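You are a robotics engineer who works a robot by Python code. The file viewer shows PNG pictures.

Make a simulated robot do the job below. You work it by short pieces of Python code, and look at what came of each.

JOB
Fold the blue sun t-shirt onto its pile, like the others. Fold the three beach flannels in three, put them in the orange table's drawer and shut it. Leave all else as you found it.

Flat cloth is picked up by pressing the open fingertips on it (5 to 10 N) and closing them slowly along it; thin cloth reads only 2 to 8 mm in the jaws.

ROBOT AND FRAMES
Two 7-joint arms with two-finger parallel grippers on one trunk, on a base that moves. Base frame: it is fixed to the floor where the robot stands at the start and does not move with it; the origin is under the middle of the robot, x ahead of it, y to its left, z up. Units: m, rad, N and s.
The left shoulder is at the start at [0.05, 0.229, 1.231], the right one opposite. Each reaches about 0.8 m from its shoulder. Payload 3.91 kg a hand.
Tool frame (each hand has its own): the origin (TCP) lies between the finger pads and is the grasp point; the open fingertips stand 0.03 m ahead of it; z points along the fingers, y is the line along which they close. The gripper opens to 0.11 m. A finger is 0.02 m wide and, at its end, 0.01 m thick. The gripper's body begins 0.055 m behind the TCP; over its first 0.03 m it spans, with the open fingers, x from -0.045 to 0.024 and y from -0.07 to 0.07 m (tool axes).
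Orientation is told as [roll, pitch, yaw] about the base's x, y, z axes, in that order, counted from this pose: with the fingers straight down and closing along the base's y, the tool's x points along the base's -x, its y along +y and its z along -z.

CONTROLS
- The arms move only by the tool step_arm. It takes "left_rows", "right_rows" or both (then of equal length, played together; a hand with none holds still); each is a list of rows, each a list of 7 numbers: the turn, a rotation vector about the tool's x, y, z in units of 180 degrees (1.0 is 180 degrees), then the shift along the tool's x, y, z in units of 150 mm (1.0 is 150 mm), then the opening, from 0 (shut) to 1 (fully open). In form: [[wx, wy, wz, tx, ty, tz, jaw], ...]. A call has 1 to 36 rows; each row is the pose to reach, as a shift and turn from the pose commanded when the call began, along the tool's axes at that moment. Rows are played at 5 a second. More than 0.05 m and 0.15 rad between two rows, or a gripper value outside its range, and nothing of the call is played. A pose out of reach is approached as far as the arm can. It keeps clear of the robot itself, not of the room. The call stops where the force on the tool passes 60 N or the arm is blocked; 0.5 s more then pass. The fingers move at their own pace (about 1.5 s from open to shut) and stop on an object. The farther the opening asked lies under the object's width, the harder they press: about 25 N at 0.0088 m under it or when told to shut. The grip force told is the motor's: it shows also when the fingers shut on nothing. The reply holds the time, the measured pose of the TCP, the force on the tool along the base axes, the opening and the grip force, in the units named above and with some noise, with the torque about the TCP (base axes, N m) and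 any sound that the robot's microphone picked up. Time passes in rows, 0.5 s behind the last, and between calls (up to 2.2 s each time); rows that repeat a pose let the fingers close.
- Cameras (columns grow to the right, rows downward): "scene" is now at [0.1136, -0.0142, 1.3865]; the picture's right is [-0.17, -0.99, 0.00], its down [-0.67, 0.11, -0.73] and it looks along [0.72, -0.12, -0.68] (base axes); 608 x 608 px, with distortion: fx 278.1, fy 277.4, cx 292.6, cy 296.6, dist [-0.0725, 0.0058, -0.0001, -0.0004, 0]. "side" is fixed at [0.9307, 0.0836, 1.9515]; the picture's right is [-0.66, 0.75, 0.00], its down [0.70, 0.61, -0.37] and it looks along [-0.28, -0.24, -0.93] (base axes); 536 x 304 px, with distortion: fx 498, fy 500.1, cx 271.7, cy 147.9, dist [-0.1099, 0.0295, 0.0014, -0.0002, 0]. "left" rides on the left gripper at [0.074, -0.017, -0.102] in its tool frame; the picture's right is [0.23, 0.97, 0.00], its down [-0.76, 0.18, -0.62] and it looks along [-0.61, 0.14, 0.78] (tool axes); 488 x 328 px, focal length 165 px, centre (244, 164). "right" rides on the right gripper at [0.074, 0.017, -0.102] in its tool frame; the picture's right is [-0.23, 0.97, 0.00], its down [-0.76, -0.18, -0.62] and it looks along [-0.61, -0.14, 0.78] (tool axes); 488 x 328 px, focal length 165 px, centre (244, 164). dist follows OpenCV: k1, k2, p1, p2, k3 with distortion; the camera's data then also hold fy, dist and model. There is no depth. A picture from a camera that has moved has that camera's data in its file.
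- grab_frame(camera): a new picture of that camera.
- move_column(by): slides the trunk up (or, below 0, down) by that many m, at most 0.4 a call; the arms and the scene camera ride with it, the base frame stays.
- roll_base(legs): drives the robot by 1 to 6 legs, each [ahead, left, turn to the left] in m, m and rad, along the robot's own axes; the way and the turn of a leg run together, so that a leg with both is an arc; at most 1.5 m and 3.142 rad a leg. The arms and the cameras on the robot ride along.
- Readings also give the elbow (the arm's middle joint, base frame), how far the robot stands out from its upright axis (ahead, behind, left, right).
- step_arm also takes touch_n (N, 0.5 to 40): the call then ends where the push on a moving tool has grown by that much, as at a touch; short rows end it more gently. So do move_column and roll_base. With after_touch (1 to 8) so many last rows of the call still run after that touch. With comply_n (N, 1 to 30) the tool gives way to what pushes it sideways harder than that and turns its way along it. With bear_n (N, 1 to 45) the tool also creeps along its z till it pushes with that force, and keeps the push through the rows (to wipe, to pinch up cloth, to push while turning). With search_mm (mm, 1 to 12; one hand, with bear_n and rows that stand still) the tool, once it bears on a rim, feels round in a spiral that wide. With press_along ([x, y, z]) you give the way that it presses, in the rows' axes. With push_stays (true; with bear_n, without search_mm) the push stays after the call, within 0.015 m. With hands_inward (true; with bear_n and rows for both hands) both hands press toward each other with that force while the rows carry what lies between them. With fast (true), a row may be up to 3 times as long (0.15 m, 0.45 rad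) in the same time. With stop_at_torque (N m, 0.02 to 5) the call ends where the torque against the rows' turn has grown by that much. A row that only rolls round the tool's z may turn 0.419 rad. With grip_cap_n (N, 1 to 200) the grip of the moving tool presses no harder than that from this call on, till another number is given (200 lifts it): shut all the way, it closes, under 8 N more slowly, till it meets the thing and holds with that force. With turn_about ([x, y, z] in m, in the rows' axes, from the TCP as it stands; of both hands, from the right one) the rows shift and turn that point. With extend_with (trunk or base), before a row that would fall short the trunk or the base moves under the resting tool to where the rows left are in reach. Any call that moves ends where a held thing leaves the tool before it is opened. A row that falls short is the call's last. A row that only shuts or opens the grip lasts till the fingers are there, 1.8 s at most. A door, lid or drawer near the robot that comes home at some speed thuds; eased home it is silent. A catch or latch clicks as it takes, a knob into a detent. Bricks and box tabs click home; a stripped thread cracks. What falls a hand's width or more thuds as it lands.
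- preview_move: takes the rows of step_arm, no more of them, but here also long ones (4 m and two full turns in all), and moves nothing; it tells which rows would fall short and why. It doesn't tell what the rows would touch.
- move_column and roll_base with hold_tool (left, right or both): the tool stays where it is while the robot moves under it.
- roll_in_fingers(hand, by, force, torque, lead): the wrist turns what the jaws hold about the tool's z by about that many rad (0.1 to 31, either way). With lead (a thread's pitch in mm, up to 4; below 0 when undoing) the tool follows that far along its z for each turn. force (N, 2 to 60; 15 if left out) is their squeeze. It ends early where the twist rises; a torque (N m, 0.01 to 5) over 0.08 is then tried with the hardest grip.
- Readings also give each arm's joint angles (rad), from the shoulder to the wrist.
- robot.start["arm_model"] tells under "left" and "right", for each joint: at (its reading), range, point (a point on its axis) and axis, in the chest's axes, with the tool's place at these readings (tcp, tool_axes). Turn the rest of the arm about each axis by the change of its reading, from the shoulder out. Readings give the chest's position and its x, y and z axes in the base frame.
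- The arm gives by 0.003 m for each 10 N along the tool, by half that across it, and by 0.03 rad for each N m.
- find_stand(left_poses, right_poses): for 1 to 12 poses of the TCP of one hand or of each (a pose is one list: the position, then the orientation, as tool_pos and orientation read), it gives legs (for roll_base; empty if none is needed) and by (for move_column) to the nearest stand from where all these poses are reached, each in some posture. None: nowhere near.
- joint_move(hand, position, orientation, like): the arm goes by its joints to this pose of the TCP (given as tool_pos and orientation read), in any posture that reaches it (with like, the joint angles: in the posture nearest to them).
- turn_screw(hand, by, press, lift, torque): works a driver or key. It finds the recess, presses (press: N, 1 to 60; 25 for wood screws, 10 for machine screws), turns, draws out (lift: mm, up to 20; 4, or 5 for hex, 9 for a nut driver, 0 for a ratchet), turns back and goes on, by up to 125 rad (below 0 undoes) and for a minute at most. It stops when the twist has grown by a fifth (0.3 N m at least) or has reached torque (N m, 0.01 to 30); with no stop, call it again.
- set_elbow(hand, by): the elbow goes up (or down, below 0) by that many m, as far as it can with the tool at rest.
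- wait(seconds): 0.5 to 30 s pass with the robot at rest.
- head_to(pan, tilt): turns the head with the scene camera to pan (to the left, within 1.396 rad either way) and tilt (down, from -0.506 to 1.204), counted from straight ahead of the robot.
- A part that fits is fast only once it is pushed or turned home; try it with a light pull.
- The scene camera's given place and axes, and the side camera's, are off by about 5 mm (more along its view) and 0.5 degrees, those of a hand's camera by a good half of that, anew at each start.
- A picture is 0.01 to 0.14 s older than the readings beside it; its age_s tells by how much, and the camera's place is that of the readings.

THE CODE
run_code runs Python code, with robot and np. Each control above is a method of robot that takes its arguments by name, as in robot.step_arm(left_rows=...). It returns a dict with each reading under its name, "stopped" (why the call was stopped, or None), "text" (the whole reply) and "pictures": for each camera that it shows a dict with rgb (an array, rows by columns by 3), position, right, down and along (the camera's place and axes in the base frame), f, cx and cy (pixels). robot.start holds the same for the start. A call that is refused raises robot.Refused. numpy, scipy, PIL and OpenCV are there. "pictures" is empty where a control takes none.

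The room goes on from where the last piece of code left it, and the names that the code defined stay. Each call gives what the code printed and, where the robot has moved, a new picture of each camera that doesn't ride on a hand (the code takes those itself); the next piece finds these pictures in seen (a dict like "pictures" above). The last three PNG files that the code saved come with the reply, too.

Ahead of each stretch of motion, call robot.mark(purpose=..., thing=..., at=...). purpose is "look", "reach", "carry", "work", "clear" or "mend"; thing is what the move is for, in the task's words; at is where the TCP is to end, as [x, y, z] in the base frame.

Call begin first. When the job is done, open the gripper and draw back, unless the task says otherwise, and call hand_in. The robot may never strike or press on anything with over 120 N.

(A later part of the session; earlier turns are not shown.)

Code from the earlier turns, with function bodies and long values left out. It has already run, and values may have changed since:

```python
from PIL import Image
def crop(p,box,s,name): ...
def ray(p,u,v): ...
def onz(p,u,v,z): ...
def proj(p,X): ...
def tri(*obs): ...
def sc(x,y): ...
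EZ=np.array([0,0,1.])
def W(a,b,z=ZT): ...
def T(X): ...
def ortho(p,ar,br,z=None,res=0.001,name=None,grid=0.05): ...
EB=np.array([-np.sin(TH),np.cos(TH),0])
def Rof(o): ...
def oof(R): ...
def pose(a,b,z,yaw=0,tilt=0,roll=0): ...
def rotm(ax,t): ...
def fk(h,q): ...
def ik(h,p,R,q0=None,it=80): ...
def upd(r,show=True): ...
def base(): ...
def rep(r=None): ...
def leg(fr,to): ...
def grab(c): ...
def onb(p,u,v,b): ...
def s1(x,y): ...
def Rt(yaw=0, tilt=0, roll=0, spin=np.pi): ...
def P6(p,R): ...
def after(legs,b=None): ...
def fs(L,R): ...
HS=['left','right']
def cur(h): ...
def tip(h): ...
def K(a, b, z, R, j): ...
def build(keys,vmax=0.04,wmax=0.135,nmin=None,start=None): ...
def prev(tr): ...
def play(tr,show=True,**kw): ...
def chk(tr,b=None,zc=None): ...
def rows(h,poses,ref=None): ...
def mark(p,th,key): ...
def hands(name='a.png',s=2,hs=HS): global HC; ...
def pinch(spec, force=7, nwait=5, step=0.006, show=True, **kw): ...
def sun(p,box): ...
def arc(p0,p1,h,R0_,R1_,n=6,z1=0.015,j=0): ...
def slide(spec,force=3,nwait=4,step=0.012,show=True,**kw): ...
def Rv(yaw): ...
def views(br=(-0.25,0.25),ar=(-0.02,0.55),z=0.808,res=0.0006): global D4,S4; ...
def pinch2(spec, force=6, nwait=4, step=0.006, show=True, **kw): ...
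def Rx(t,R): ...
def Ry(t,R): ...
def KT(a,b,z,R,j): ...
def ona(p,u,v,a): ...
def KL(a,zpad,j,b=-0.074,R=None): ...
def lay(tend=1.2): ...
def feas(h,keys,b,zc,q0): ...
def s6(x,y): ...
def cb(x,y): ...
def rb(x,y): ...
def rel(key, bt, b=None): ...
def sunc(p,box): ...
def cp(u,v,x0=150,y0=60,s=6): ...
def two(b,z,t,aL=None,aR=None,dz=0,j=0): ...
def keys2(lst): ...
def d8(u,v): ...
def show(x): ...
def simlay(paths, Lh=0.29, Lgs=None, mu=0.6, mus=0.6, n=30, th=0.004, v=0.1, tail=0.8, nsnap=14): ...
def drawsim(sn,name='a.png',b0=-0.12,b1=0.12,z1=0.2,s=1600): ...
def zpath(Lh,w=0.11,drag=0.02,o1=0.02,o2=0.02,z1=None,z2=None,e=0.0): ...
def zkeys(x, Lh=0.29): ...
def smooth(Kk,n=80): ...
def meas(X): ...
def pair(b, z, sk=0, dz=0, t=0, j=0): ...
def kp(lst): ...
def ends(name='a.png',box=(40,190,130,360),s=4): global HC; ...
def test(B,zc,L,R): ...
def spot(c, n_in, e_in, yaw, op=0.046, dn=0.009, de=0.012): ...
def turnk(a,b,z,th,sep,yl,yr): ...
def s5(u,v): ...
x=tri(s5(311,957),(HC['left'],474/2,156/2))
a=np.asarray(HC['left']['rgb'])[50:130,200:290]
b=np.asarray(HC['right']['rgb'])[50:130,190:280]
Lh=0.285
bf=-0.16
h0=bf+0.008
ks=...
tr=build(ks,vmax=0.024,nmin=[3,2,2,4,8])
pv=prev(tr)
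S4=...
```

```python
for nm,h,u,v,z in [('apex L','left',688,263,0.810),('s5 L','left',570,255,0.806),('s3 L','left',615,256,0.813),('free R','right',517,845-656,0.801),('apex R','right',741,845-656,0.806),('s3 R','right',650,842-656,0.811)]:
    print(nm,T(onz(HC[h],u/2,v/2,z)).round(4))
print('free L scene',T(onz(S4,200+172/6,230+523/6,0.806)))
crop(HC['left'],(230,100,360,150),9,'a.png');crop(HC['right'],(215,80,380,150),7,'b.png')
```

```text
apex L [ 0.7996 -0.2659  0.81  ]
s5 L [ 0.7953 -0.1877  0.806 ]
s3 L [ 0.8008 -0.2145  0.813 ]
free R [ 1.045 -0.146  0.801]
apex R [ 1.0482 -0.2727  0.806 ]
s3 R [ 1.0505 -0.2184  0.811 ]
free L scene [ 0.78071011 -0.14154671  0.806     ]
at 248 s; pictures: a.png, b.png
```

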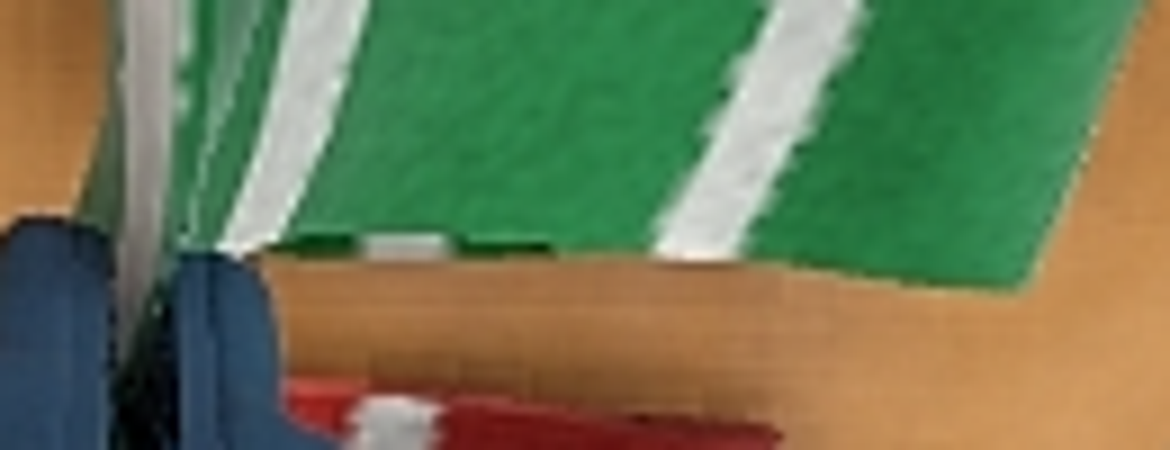

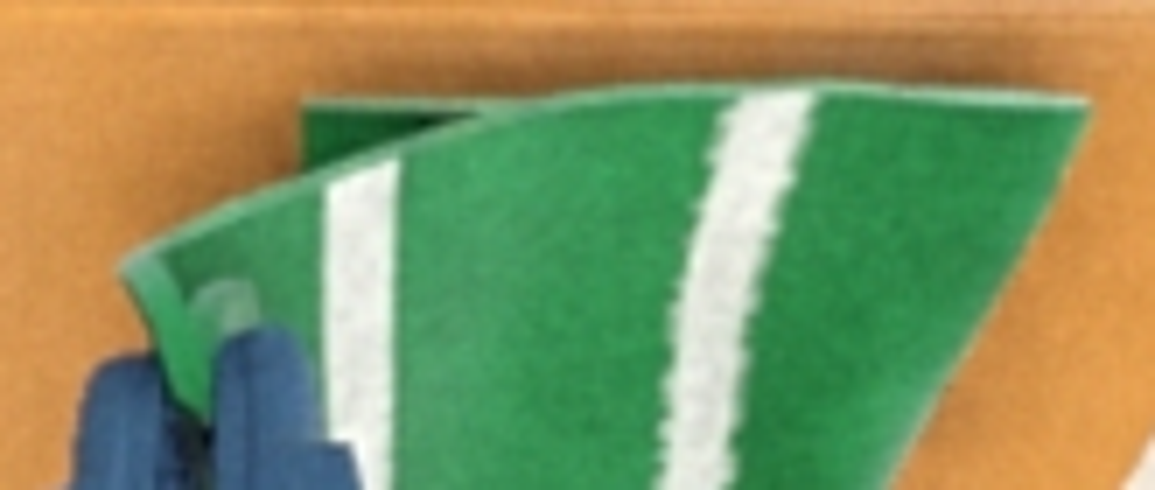

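```python
def s6(u,v): return (S4,200+u/6,230+v/6)
def r7(u,v): return (HC['right'],215+u/7,80+v/7)
def l9(u,v): return (HC['left'],230+u/9,100+v/9)
for nm,a,b in [('apexR',(1036,728),(1090,102)),('s3R',(998,594),(780,92)),('s2R',(940,402),(362,170))]:
    x=tri(s6(*a),r7(*b));print(nm,T(x[0]).round(4),x[1])
print('table corner',T(onz(HC['right'],828/2,(822-656)/2,0.800)),T(onz(S4,377,364,0.804)))
print('purple corner L: left cam',T(onz(HC['left'],218/2,205/2,0.812)),'scene',T(onz(S4,234,255,0.812)))
print(T(np.array(HC['right']['position'])),T(np.array(HC['left']['position'])))
ortho(HC['right'],(0.96,1.08),(-0.33,-0.10),z=0.803,res=0.0002,name='a.png',grid=0.02)
ortho(HC['left'],(0.76,0.92),(-0.33,-0.10),z=0.806,res=0.0002,name='b.png',grid=0.02)
```

```text
apexR [ 1.0491 -0.26    0.8208] [0.0038, 0.0038]
s3R [ 1.05   -0.2133  0.8208] [0.0037, 0.0037]
s2R [ 1.0436 -0.1495  0.8385] [0.0036, 0.0036]
table corner [ 1.05953539 -0.31969594  0.8       ] [ 1.05260811 -0.27731352  0.804     ]
purple corner L: left cam [0.8079335  0.02706609 0.812     ] scene [0.79298853 0.02809279 0.812     ]
[ 1.10191905 -0.12948056  1.0027    ] [ 0.88718549 -0.12252435  1.0086    ]
at 248 s; pictures: a.png, b.png
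```

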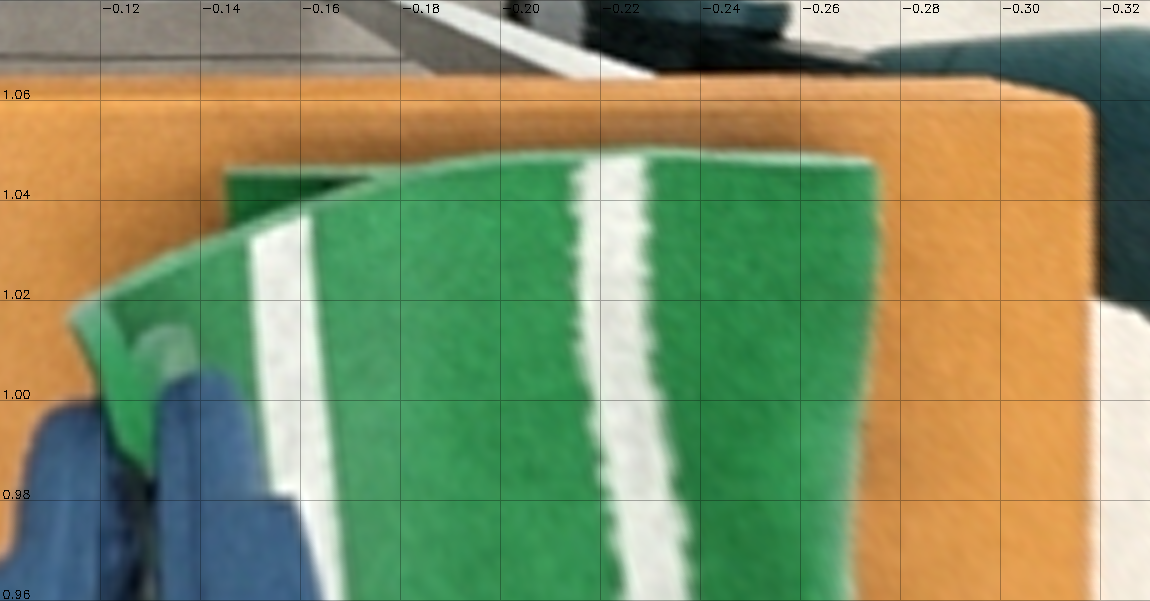

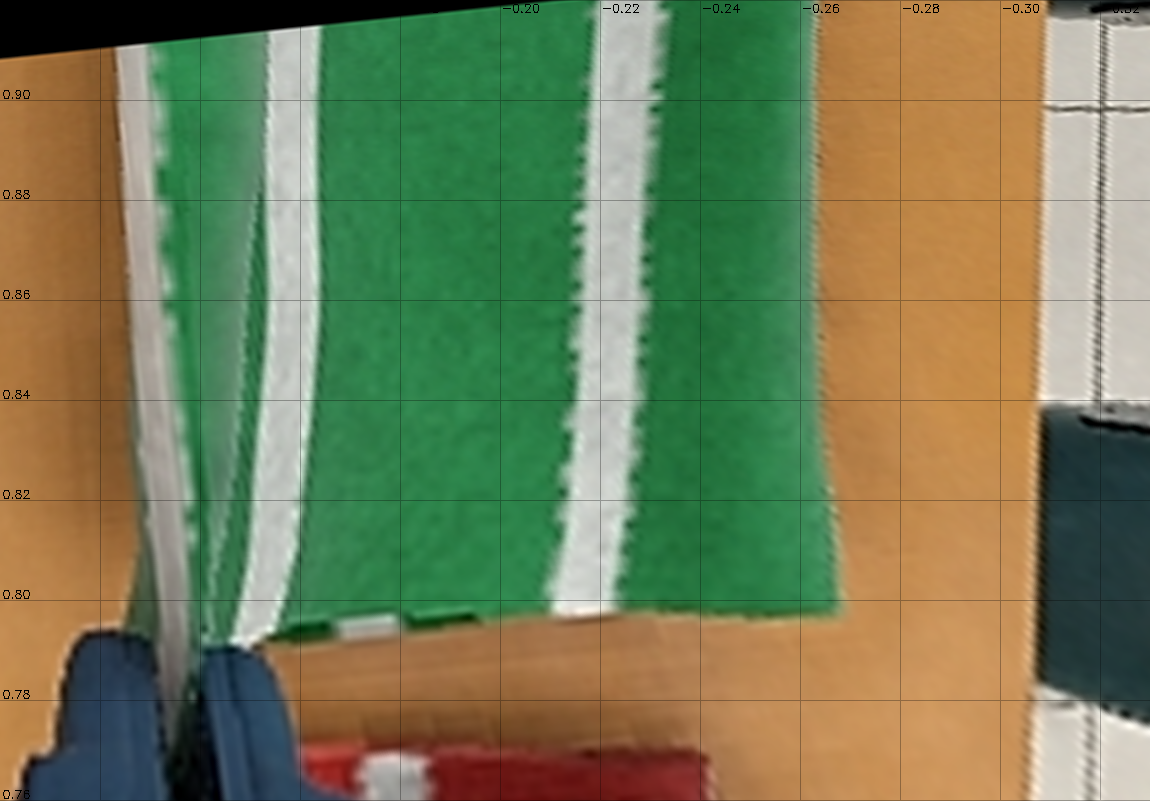

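```python
bf=-0.145
ks=kp([(-0.119,0.068,0,0.002,0),(bf-0.016,0.052,0,0.002,-0.2),(bf-0.046,0.036,0,0.001,-0.32),(bf-0.054,0.028,0,0,-0.32)])
tr=build(ks,vmax=0.02,nmin=[2,3,2,2]);chk(tr)
mark('work','green beach flannel',ks['left'][-1])
r=play(tr)
ends(box=(40,190,130,380),s=4)
S4=grab('scene');crop(S4,(200,230,400,380),6,'b.png')
```

```text
left err 0.0001 at 7 wrist dist 0.426 0.436 
  qmin [ 1.49  0.4  -1.82  1.69 -1.56  1.35 -0.45] qmax [ 1.62  0.41 -1.8   1.73 -1.36  1.41 -0.38]
right err 0.0002 at 0 wrist dist 0.396 0.407 
  qmin [ 1.65  0.65 -2.05  1.81 -1.51  1.21  2.38] qmax [ 1.78  0.67 -2.03  1.86 -1.29  1.3   2.47]
t 250.3 stopped None base [ 0.864 -0.557  1.567] chest z 1.1507
  left [ 0.8112 -0.1898  0.8599] F [1.3, -0.1, -0.2] w 0.0044 g 24.7 q [ 1.48  0.4  -1.81  1.73 -1.39  1.39 -0.41]
  right [ 1.0249 -0.1891  0.8552] F [-1.6, 0.4, -0.1] w 0.0044 g 24.8 q [ 1.66  0.65 -2.07  1.85 -1.31  1.26  2.41]
  > left joints allow a turn about the tool's z of: [2.618, -3.491] | right joints allow a turn about the tool's z of: [0.698, -5.411] | stops so far: 1
at 250 s; pictures: scene, side, a.png, b.png
```

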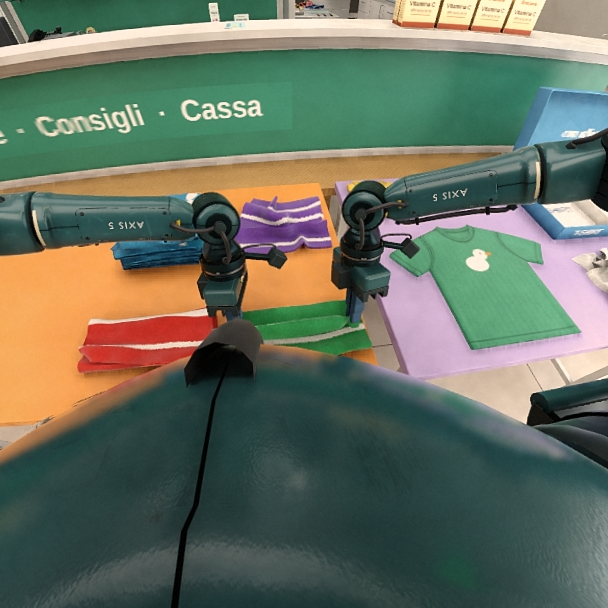

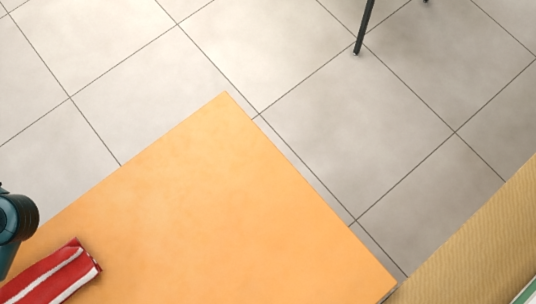

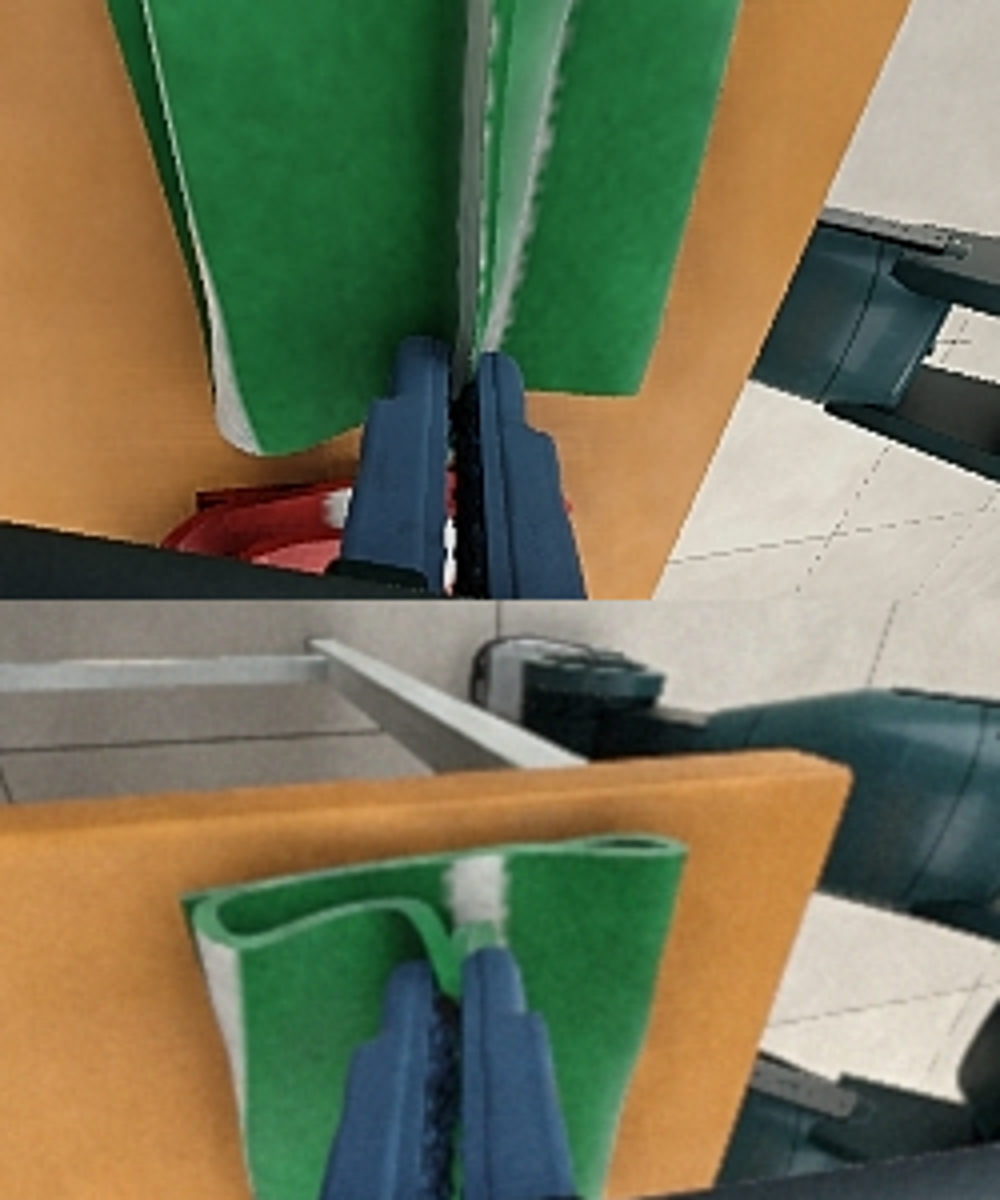

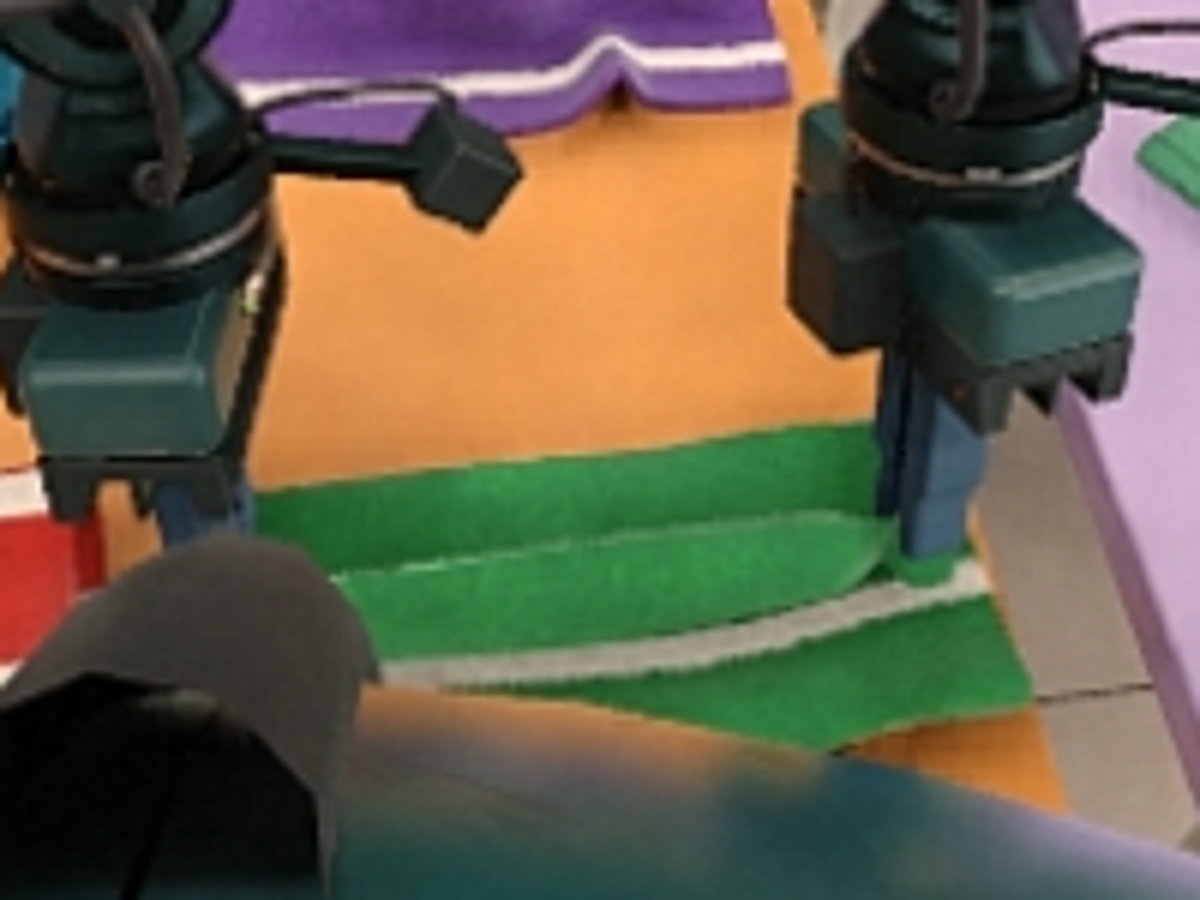

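```python
RL2=Rv(-1.62);RR2=Rv(-1.53)
pL=(0.818,0.062);pR=(1.022,0.066)
ks=kp([(-0.196,0.034,0,0,-0.5,0),(-0.198,0.036,0,0,-0.5,0.014),(-0.203,0.046,0,0,-0.45,0.04),(-0.16,0.10,0,0,-0.2,0.046)])
ks2={'left':[K(pL[0],0.02,0.085,RL2,0.046),K(*pL,0.025,RL2,0.046)],'right':[K(pR[0],0.02,0.085,RR2,0.046),K(*pR,0.022,RR2,0.046)]}
tr=build({h:ks[h]+ks2[h] for h in HS},vmax=0.035,nmin=[2,1,2,3,4,4]);chk(tr);pv=prev(tr)
ortho(S4,(0.76,1.08),(-0.02,0.30),z=0.806,res=0.0004,name='a.png',grid=0.02)
```

```text
left err 0.0002 at 15 wrist dist 0.428 0.605 
  qmin [ 1.44 -0.1  -1.8   0.42 -1.46  1.37 -1.09] qmax [ 1.63  0.41 -1.74  1.72 -1.22  1.51 -0.42]
right err 0.0001 at 4 wrist dist 0.399 0.587 
  qmin [ 1.52  0.19 -2.05  0.69 -1.31  1.28  2.  ] qmax [ 1.82  0.67 -1.96  1.85 -1.13  1.41  2.4 ]
17 rows: every row is in reach
at 250 s; pictures: scene, side, a.png
```

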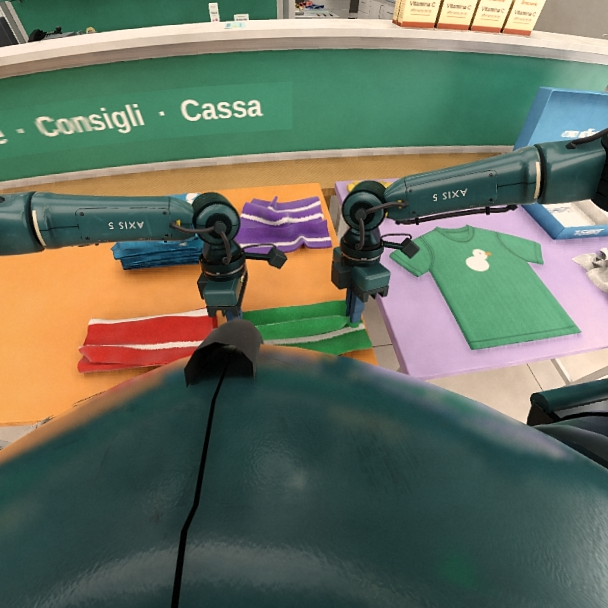

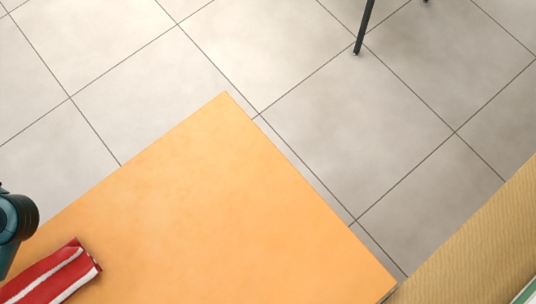

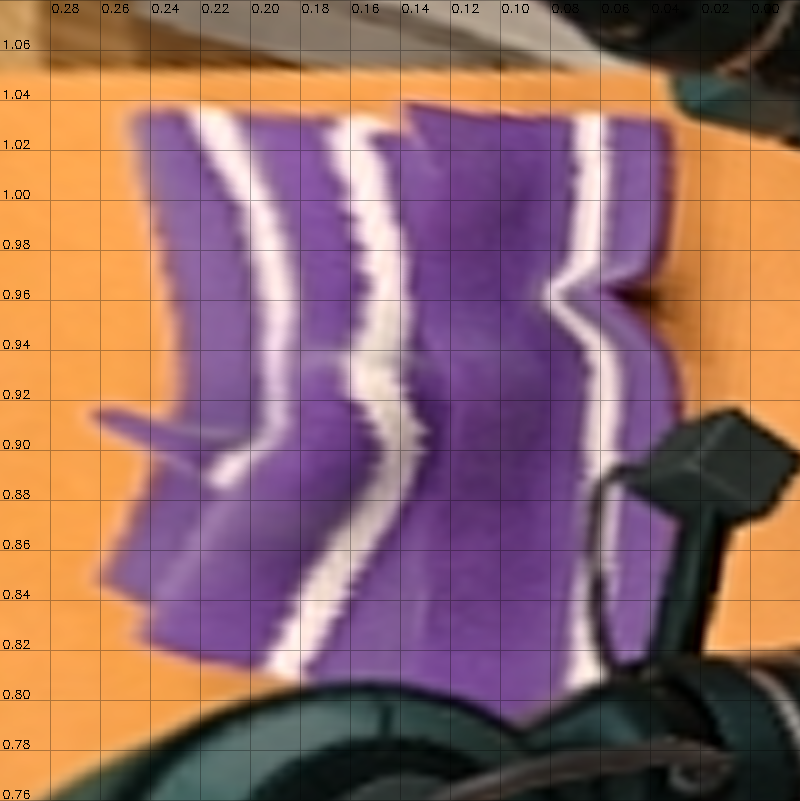

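```python
ks=kp([(-0.196,0.034,0,0,-0.5,0),(-0.198,0.036,0,0,-0.5,0.014),(-0.203,0.046,0,0,-0.45,0.04),(-0.18,0.10,0,0,-0.1,0.046)])
tr=build(ks,vmax=0.03,nmin=[2,1,2,3])
mark('clear','green beach flannel',ks['left'][-1]);r=play(tr)
ends(box=(0,190,100,400),s=3)
S4=grab('scene');crop(S4,(200,230,400,380),6,'b.png')
```

```text
t 252.4 stopped None base [ 0.864 -0.557  1.567] chest z 1.15
  left [ 0.8113 -0.1766  0.9326] F [-0.3, 0.1, 0.0] w 0.0462 g 0.1 q [ 1.67  0.44 -1.77  1.89 -1.43  1.41 -0.28]
  right [ 1.0246 -0.1764  0.9292] F [0.0, 0.2, -0.5] w 0.0456 g 0.0 q [ 1.85  0.73 -2.01  2.03 -1.39  1.3   2.53]
  > left joints allow a turn about the tool's z of: [2.618, -3.316] | right joints allow a turn about the tool's z of: [0.698, -5.411] | stops so far: 1
at 252 s; pictures: scene, side, a.png, b.png
```

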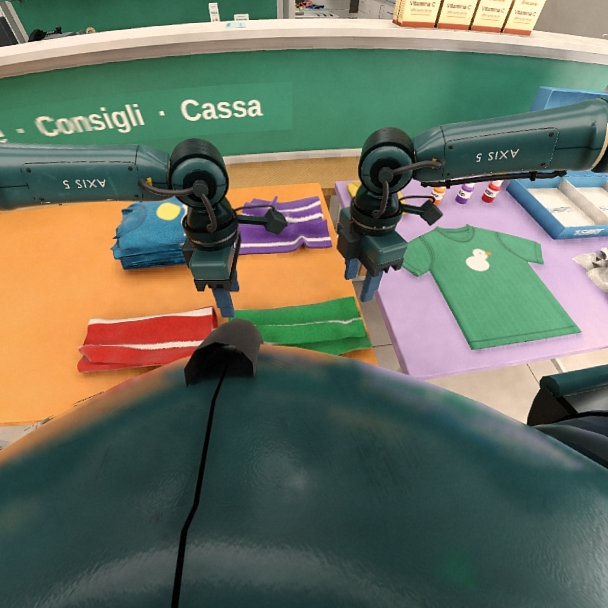

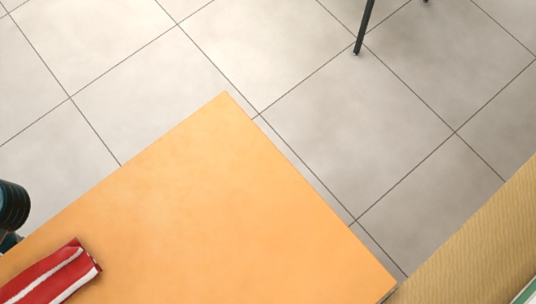

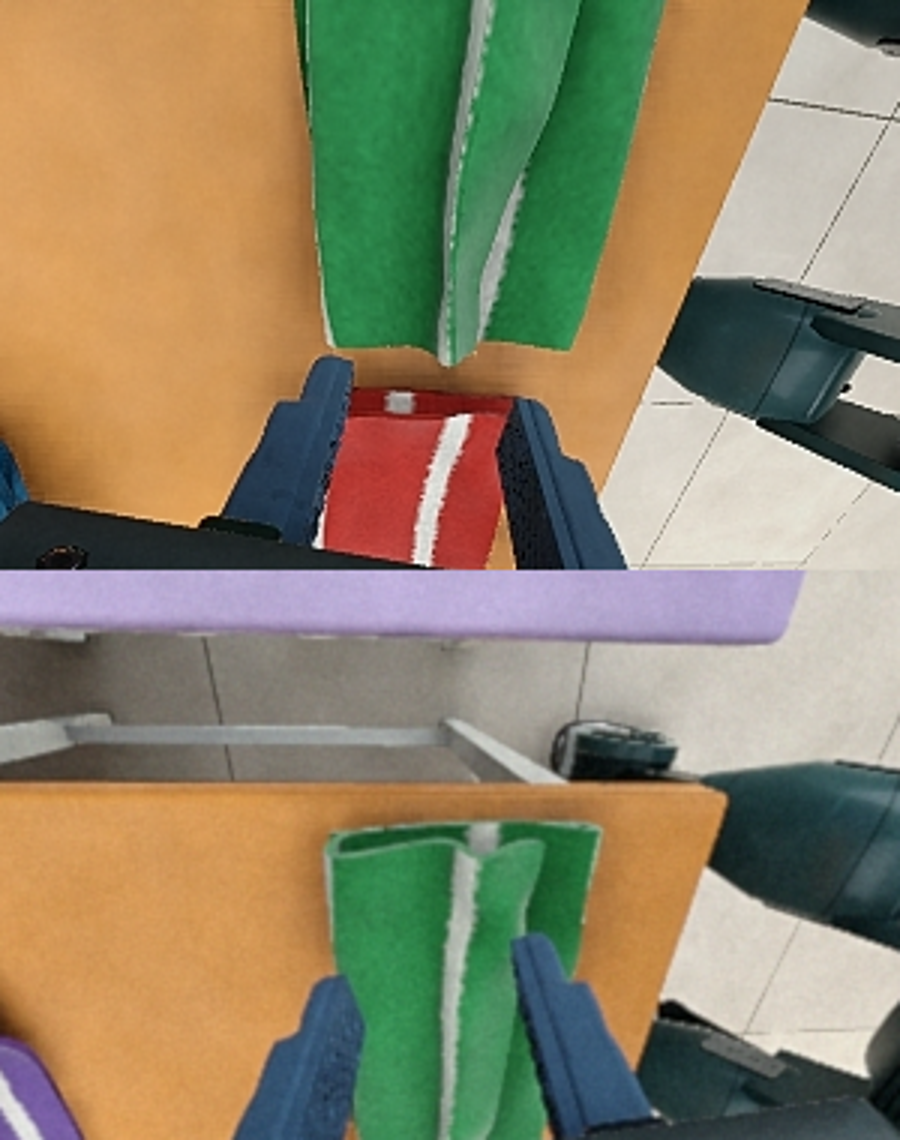

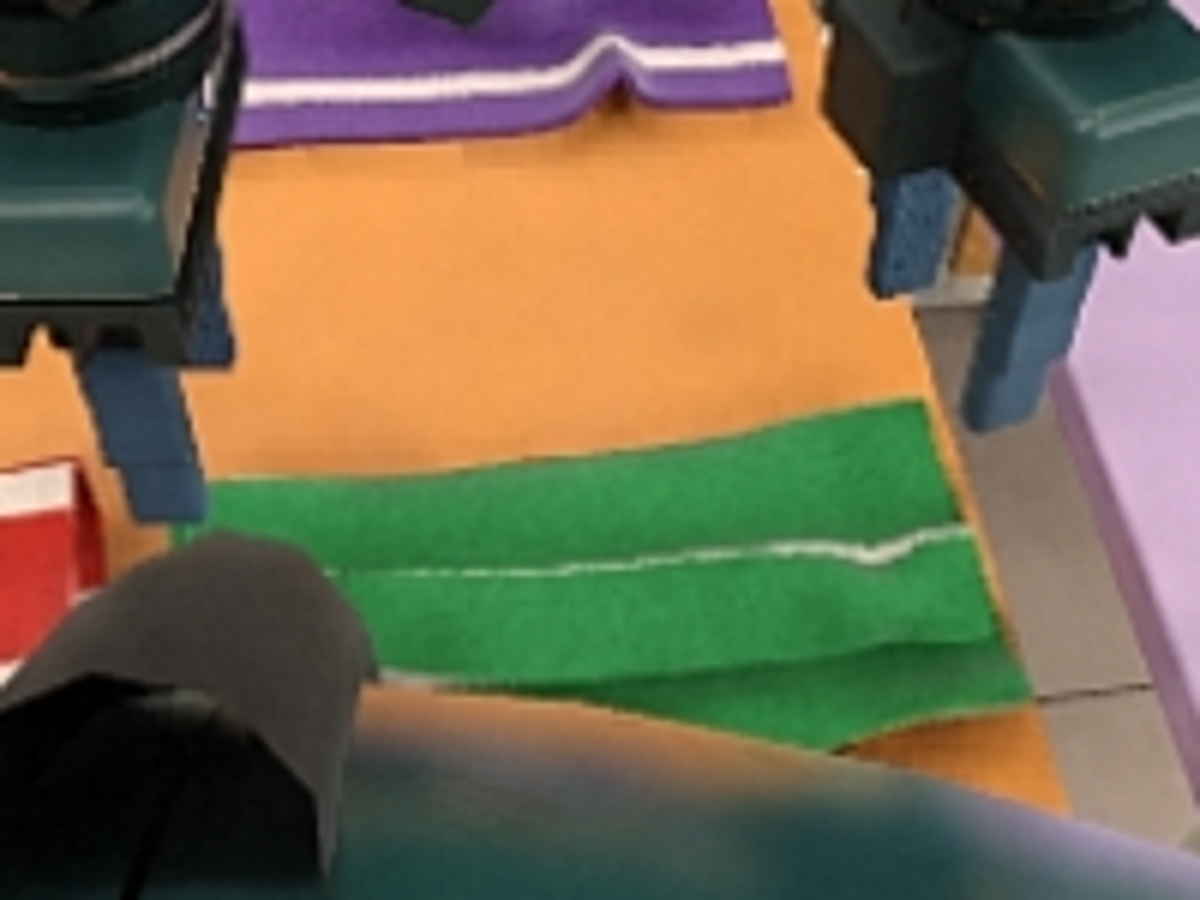

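```python
def l3(u,v): return (HC['left'],100+u/3,v/3)
def r3(u,v): return (HC['right'],100+u/3,(v-570)/3)
print('foot L',[T(onz(*l3(*uv),0.812))[:2].round(3).tolist() for uv in [(478,342),(490,250),(520,175),(548,115),(577,10)]])
print('foot scene',[T(onz(*s6(*uv),0.812))[:2].round(3).tolist() for uv in [(480,686),(600,682),(800,660),(900,643),(1000,638)]])
print('apex L',[T(onz(*l3(*uv),0.81))[:2].round(3).tolist() for uv in [(573,350),(620,180),(660,10)]],'free',[T(onz(*l3(*uv),0.81))[:2].round(3).tolist() for uv in [(325,345),(308,100),(295,5)]])
print('R',[T(onz(*r3(*uv),0.808))[:2].round(3).tolist() for uv in [(542,845),(603,826),(328,835)]])
for z in (0.825,0.835): 
    print(z,'ridge L',[T(onz(*l3(*uv),z))[:2].round(3).tolist() for uv in [(452,362),(455,200),(490,10)]],'scene',[T(onz(*s6(*uv),z))[:2].round(3).tolist() for uv in [(400,574),(600,567),(800,552),(970,534)]])
crop(HC['right'],(195,70,315,150),10,'a.png');crop(HC['left'],(190,40,330,140),8,'b.png')
```

```text
foot L [[0.799, -0.212], [0.839, -0.211], [0.867, -0.218], [0.886, -0.224], [0.914, -0.227]]
foot scene [[0.879, -0.218], [0.916, -0.222], [0.98, -0.222], [1.014, -0.22], [1.046, -0.223]]
apex L [[0.797, -0.26], [0.868, -0.259], [0.917, -0.256]] free [[0.793, -0.142], [0.881, -0.139], [0.905, -0.136]]
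R [[1.041, -0.236], [1.049, -0.262], [1.046, -0.145]]
0.825 ridge L [[0.795, -0.198], [0.858, -0.191], [0.909, -0.195]] scene [[0.857, -0.182], [0.921, -0.188], [0.986, -0.19], [1.042, -0.191]]
0.835 ridge L [[0.799, -0.196], [0.859, -0.19], [0.908, -0.194]] scene [[0.857, -0.188], [0.92, -0.193], [0.983, -0.196], [1.038, -0.196]]
at 252 s; pictures: a.png, b.png
```

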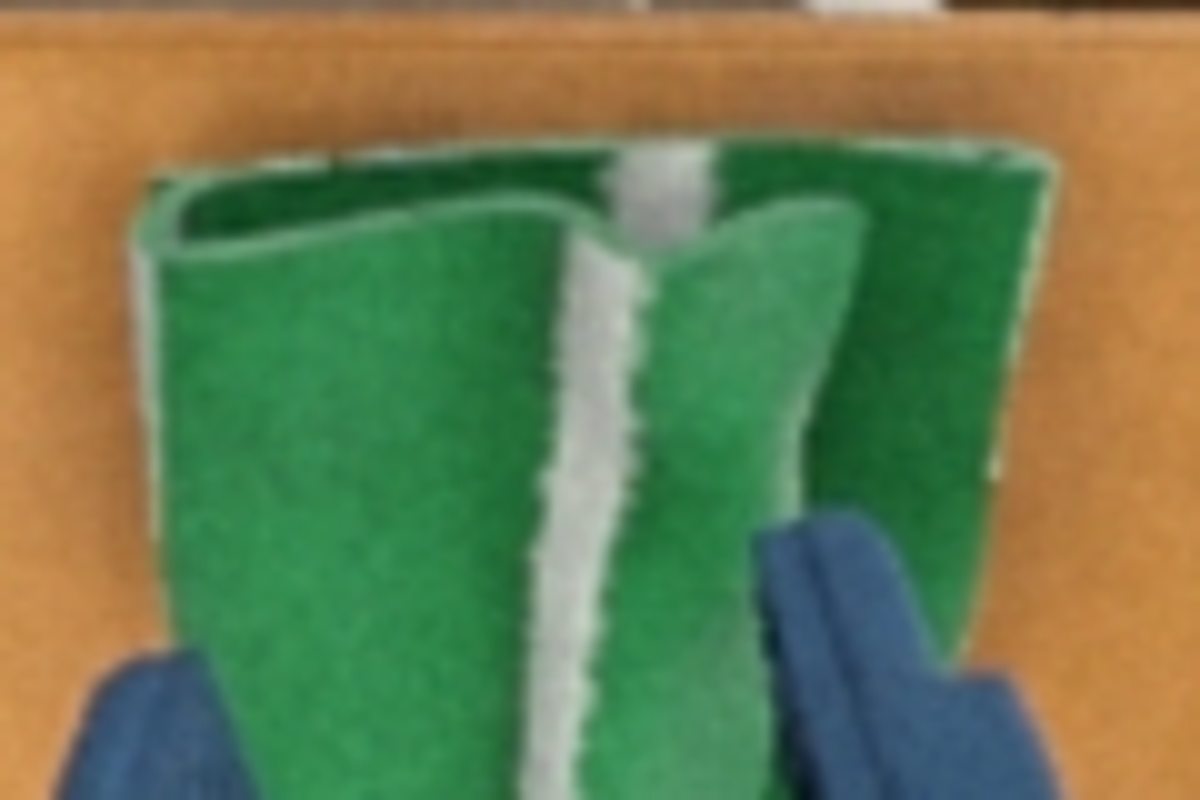

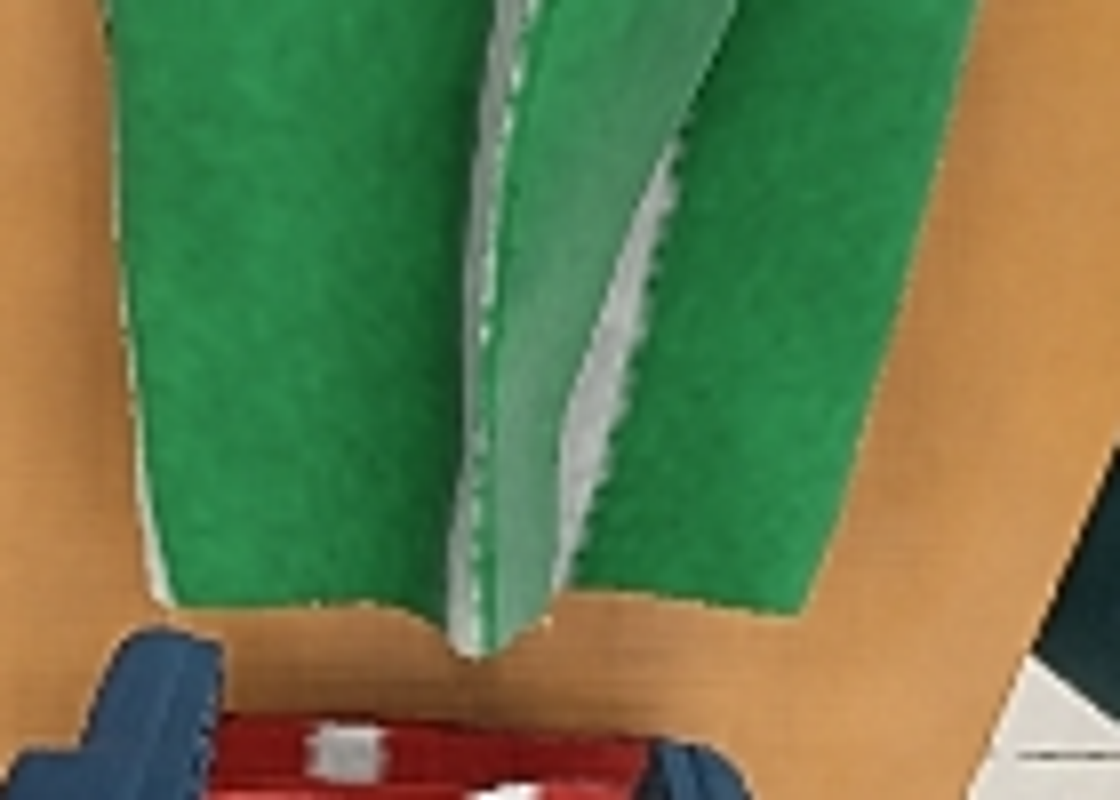

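```python
print(T(onz(HC['right'],195+650/10,70+262/10,0.822)),T(onz(HC['right'],195+640/10,70+700/10,0.822)))
RL=Rv(-1.60);RR=Rv(-1.50);AL,AR=0.812,1.024
ks=kp([(-0.198,0.05,-0.004,0,0,0.038),(-0.198,0.0135,-0.004,0,0,0.038)])
tr=build(ks,vmax=0.025,nmin=[2,3]);chk(tr)
mark('mend','green beach flannel',ks['left'][-1]);r=play(tr)
ends(box=(60,190,150,340),s=5)
```

```text
[ 1.04009136 -0.20624286  0.822     ] [ 0.97825986 -0.20953384  0.822     ]
left err 0.0002 at 5 wrist dist 0.365 0.38 
  qmin [ 1.55  0.42 -1.92  1.93 -1.73  1.24 -0.2 ] qmax [ 1.65  0.44 -1.81  1.99 -1.5   1.36 -0.02]
right err 0.0 at 1 wrist dist 0.326 0.344 
  qmin [ 1.7   0.71 -2.15  2.08 -1.74  1.1   2.65] qmax [ 1.83  0.74 -2.04  2.15 -1.48  1.24  2.91]
t 254.1 stopped None base [ 0.864 -0.557  1.567] chest z 1.1505
  left [ 0.811  -0.1961  0.8462] F [0.1, 0.2, 0.7] w 0.0381 g 0.0 q [ 1.54  0.42 -1.92  1.97 -1.75  1.25 -0.01]
  right [ 1.0245 -0.201   0.8429] F [0.3, 0.5, 0.7] w 0.0374 g 0.0 q [ 1.7   0.71 -2.15  2.12 -1.75  1.1   2.91]
  > left joints allow a turn about the tool's z of: [2.967, -3.142] | right joints allow a turn about the tool's z of: [0.0, -5.934] | stops so far: 1
at 254 s; pictures: scene, side, a.png
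```

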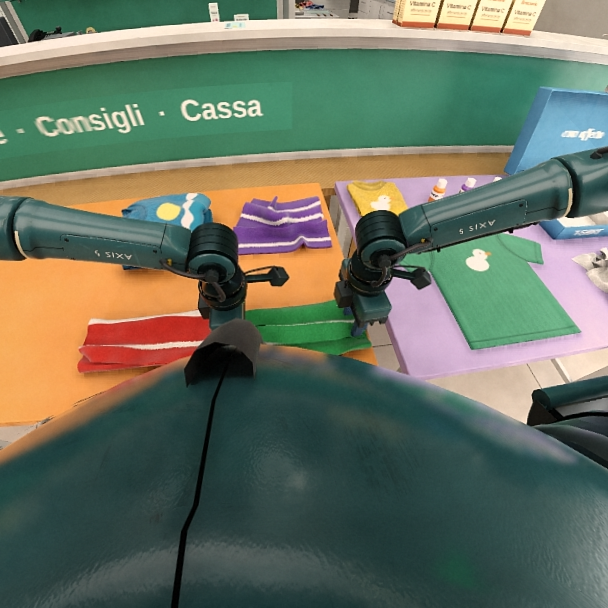

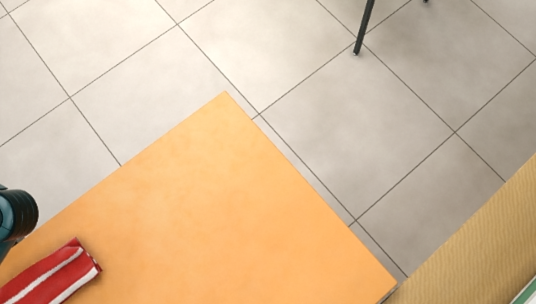

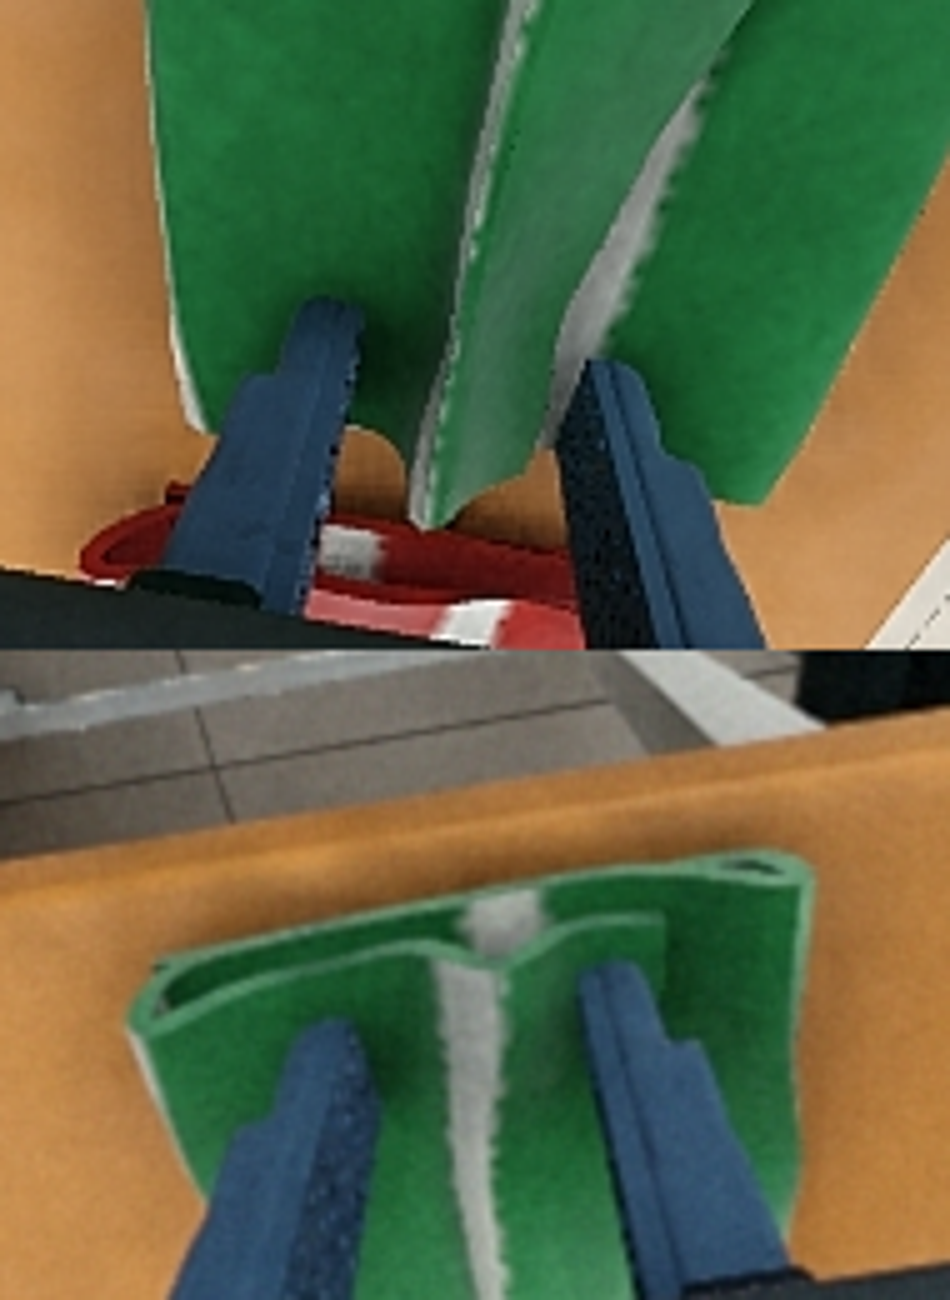

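```python
tr={}
for h,dz,db in (('left',0.005,0.0),('right',0.0012,0.001)):
    p,R=cur(h);tr[h]=[(p+dz*EZ+db*EB*i/5,R,max(0,0.038*(1-i/5))) for i in range(0,6)]+[(p+dz*EZ+db*EB,R,0)]
r=play(tr)
ends(box=(60,190,150,340),s=5)
```

```text
t 261.1 stopped None base [ 0.864 -0.557  1.567] chest z 1.1505
  left [ 0.8109 -0.1964  0.8513] F [-0.2, 0.2, 0.1] w 0.0075 g 2.3 q [ 1.54  0.42 -1.91  1.97 -1.74  1.26 -0.01]
  right [ 1.0247 -0.2002  0.8441] F [0.0, 0.1, 0.1] w 0.0048 g 23.6 q [ 1.7   0.71 -2.14  2.11 -1.74  1.1   2.9 ]
  > left joints allow a turn about the tool's z of: [2.967, -3.316] | right joints allow a turn about the tool's z of: [0.0, -5.934] | stops so far: 1
at 261 s; pictures: scene, side, a.png
```

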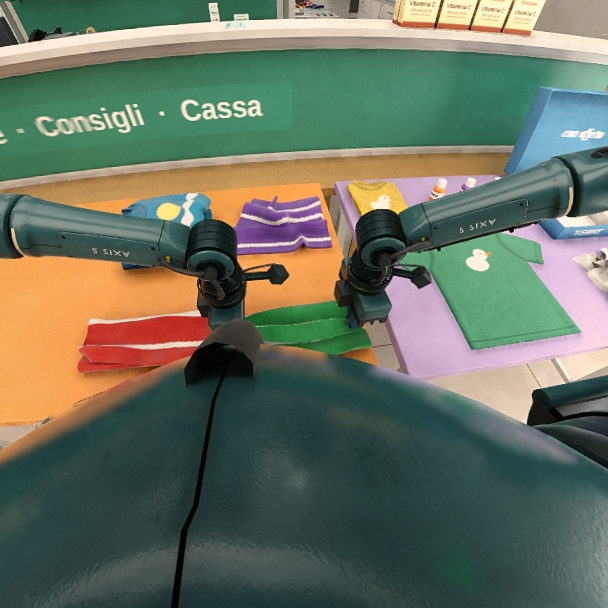

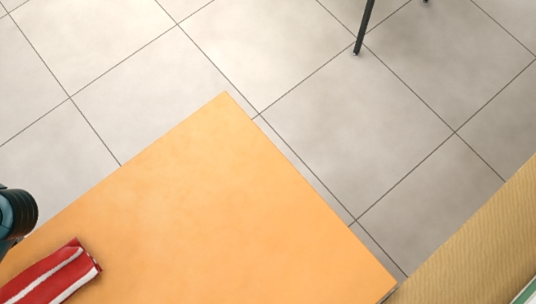

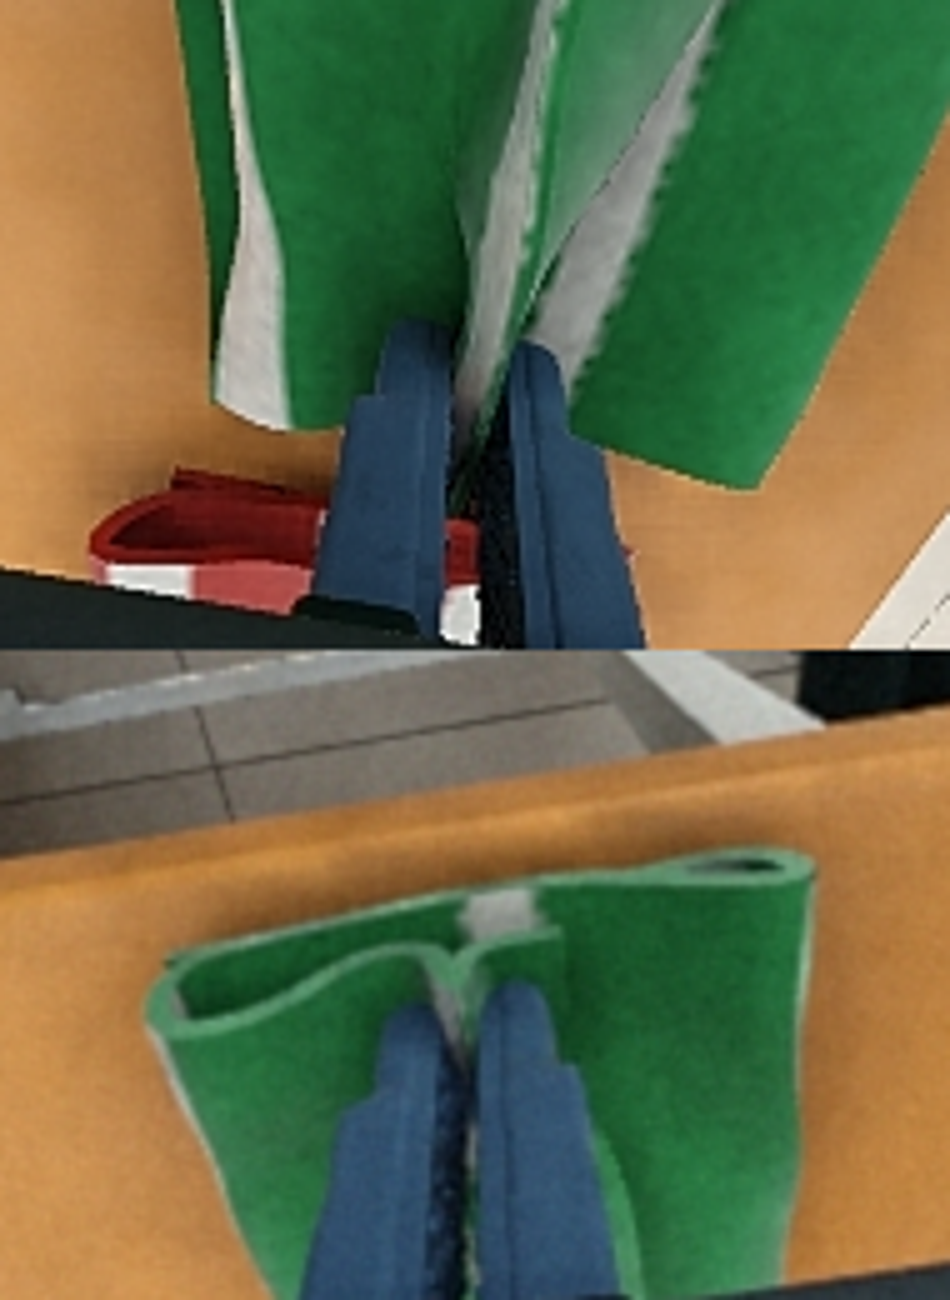

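```python
RR=Rv(-1.44)
ks=kp([(-0.210,0.031,0,0.003,-0.25),(-0.229,0.023,0.002,0.002,-0.25),(-0.220,0.0165,0,0,-0.1),(-0.208,0.0135,0,0,0)])
tr=build(ks,vmax=0.02,nmin=[2,2,2,2]);chk(tr)
mark('mend','green beach flannel',ks['left'][-1]);r=play(tr)
ends(box=(60,190,150,340),s=5)
S4=grab('scene');crop(S4,(200,260,400,380),6,'b.png')
```

```text
left err 0.0 at 0 wrist dist 0.364 0.405 
  qmin [ 1.51  0.42 -1.93  1.82 -1.75  1.24 -0.23] qmax [ 1.55  0.42 -1.85  2.   -1.43  1.34  0.02]
right err 0.0001 at 0 wrist dist 0.329 0.375 
  qmin [ 1.69  0.68 -2.17  1.95 -1.76  1.09  2.6 ] qmax [ 1.72  0.7  -2.1   2.14 -1.39  1.21  2.88]
t 263.9 stopped None base [ 0.864 -0.557  1.567] chest z 1.1498
  left [ 0.8119 -0.2077  0.8466] F [0.2, -0.4, 1.2] w 0.0075 g 2.2 q [ 1.55  0.41 -1.93  2.   -1.75  1.25  0.02]
  right [ 1.0238 -0.2081  0.843 ] F [0.1, 0.5, 0.5] w 0.0044 g 23.4 q [ 1.7   0.72 -2.14  2.14 -1.76  1.11  2.88]
  > left joints allow a turn about the tool's z of: [2.967, -3.316] | right joints allow a turn about the tool's z of: [0.175, -5.934] | stops so far: 1
at 264 s; pictures: scene, side, a.png, b.png
```

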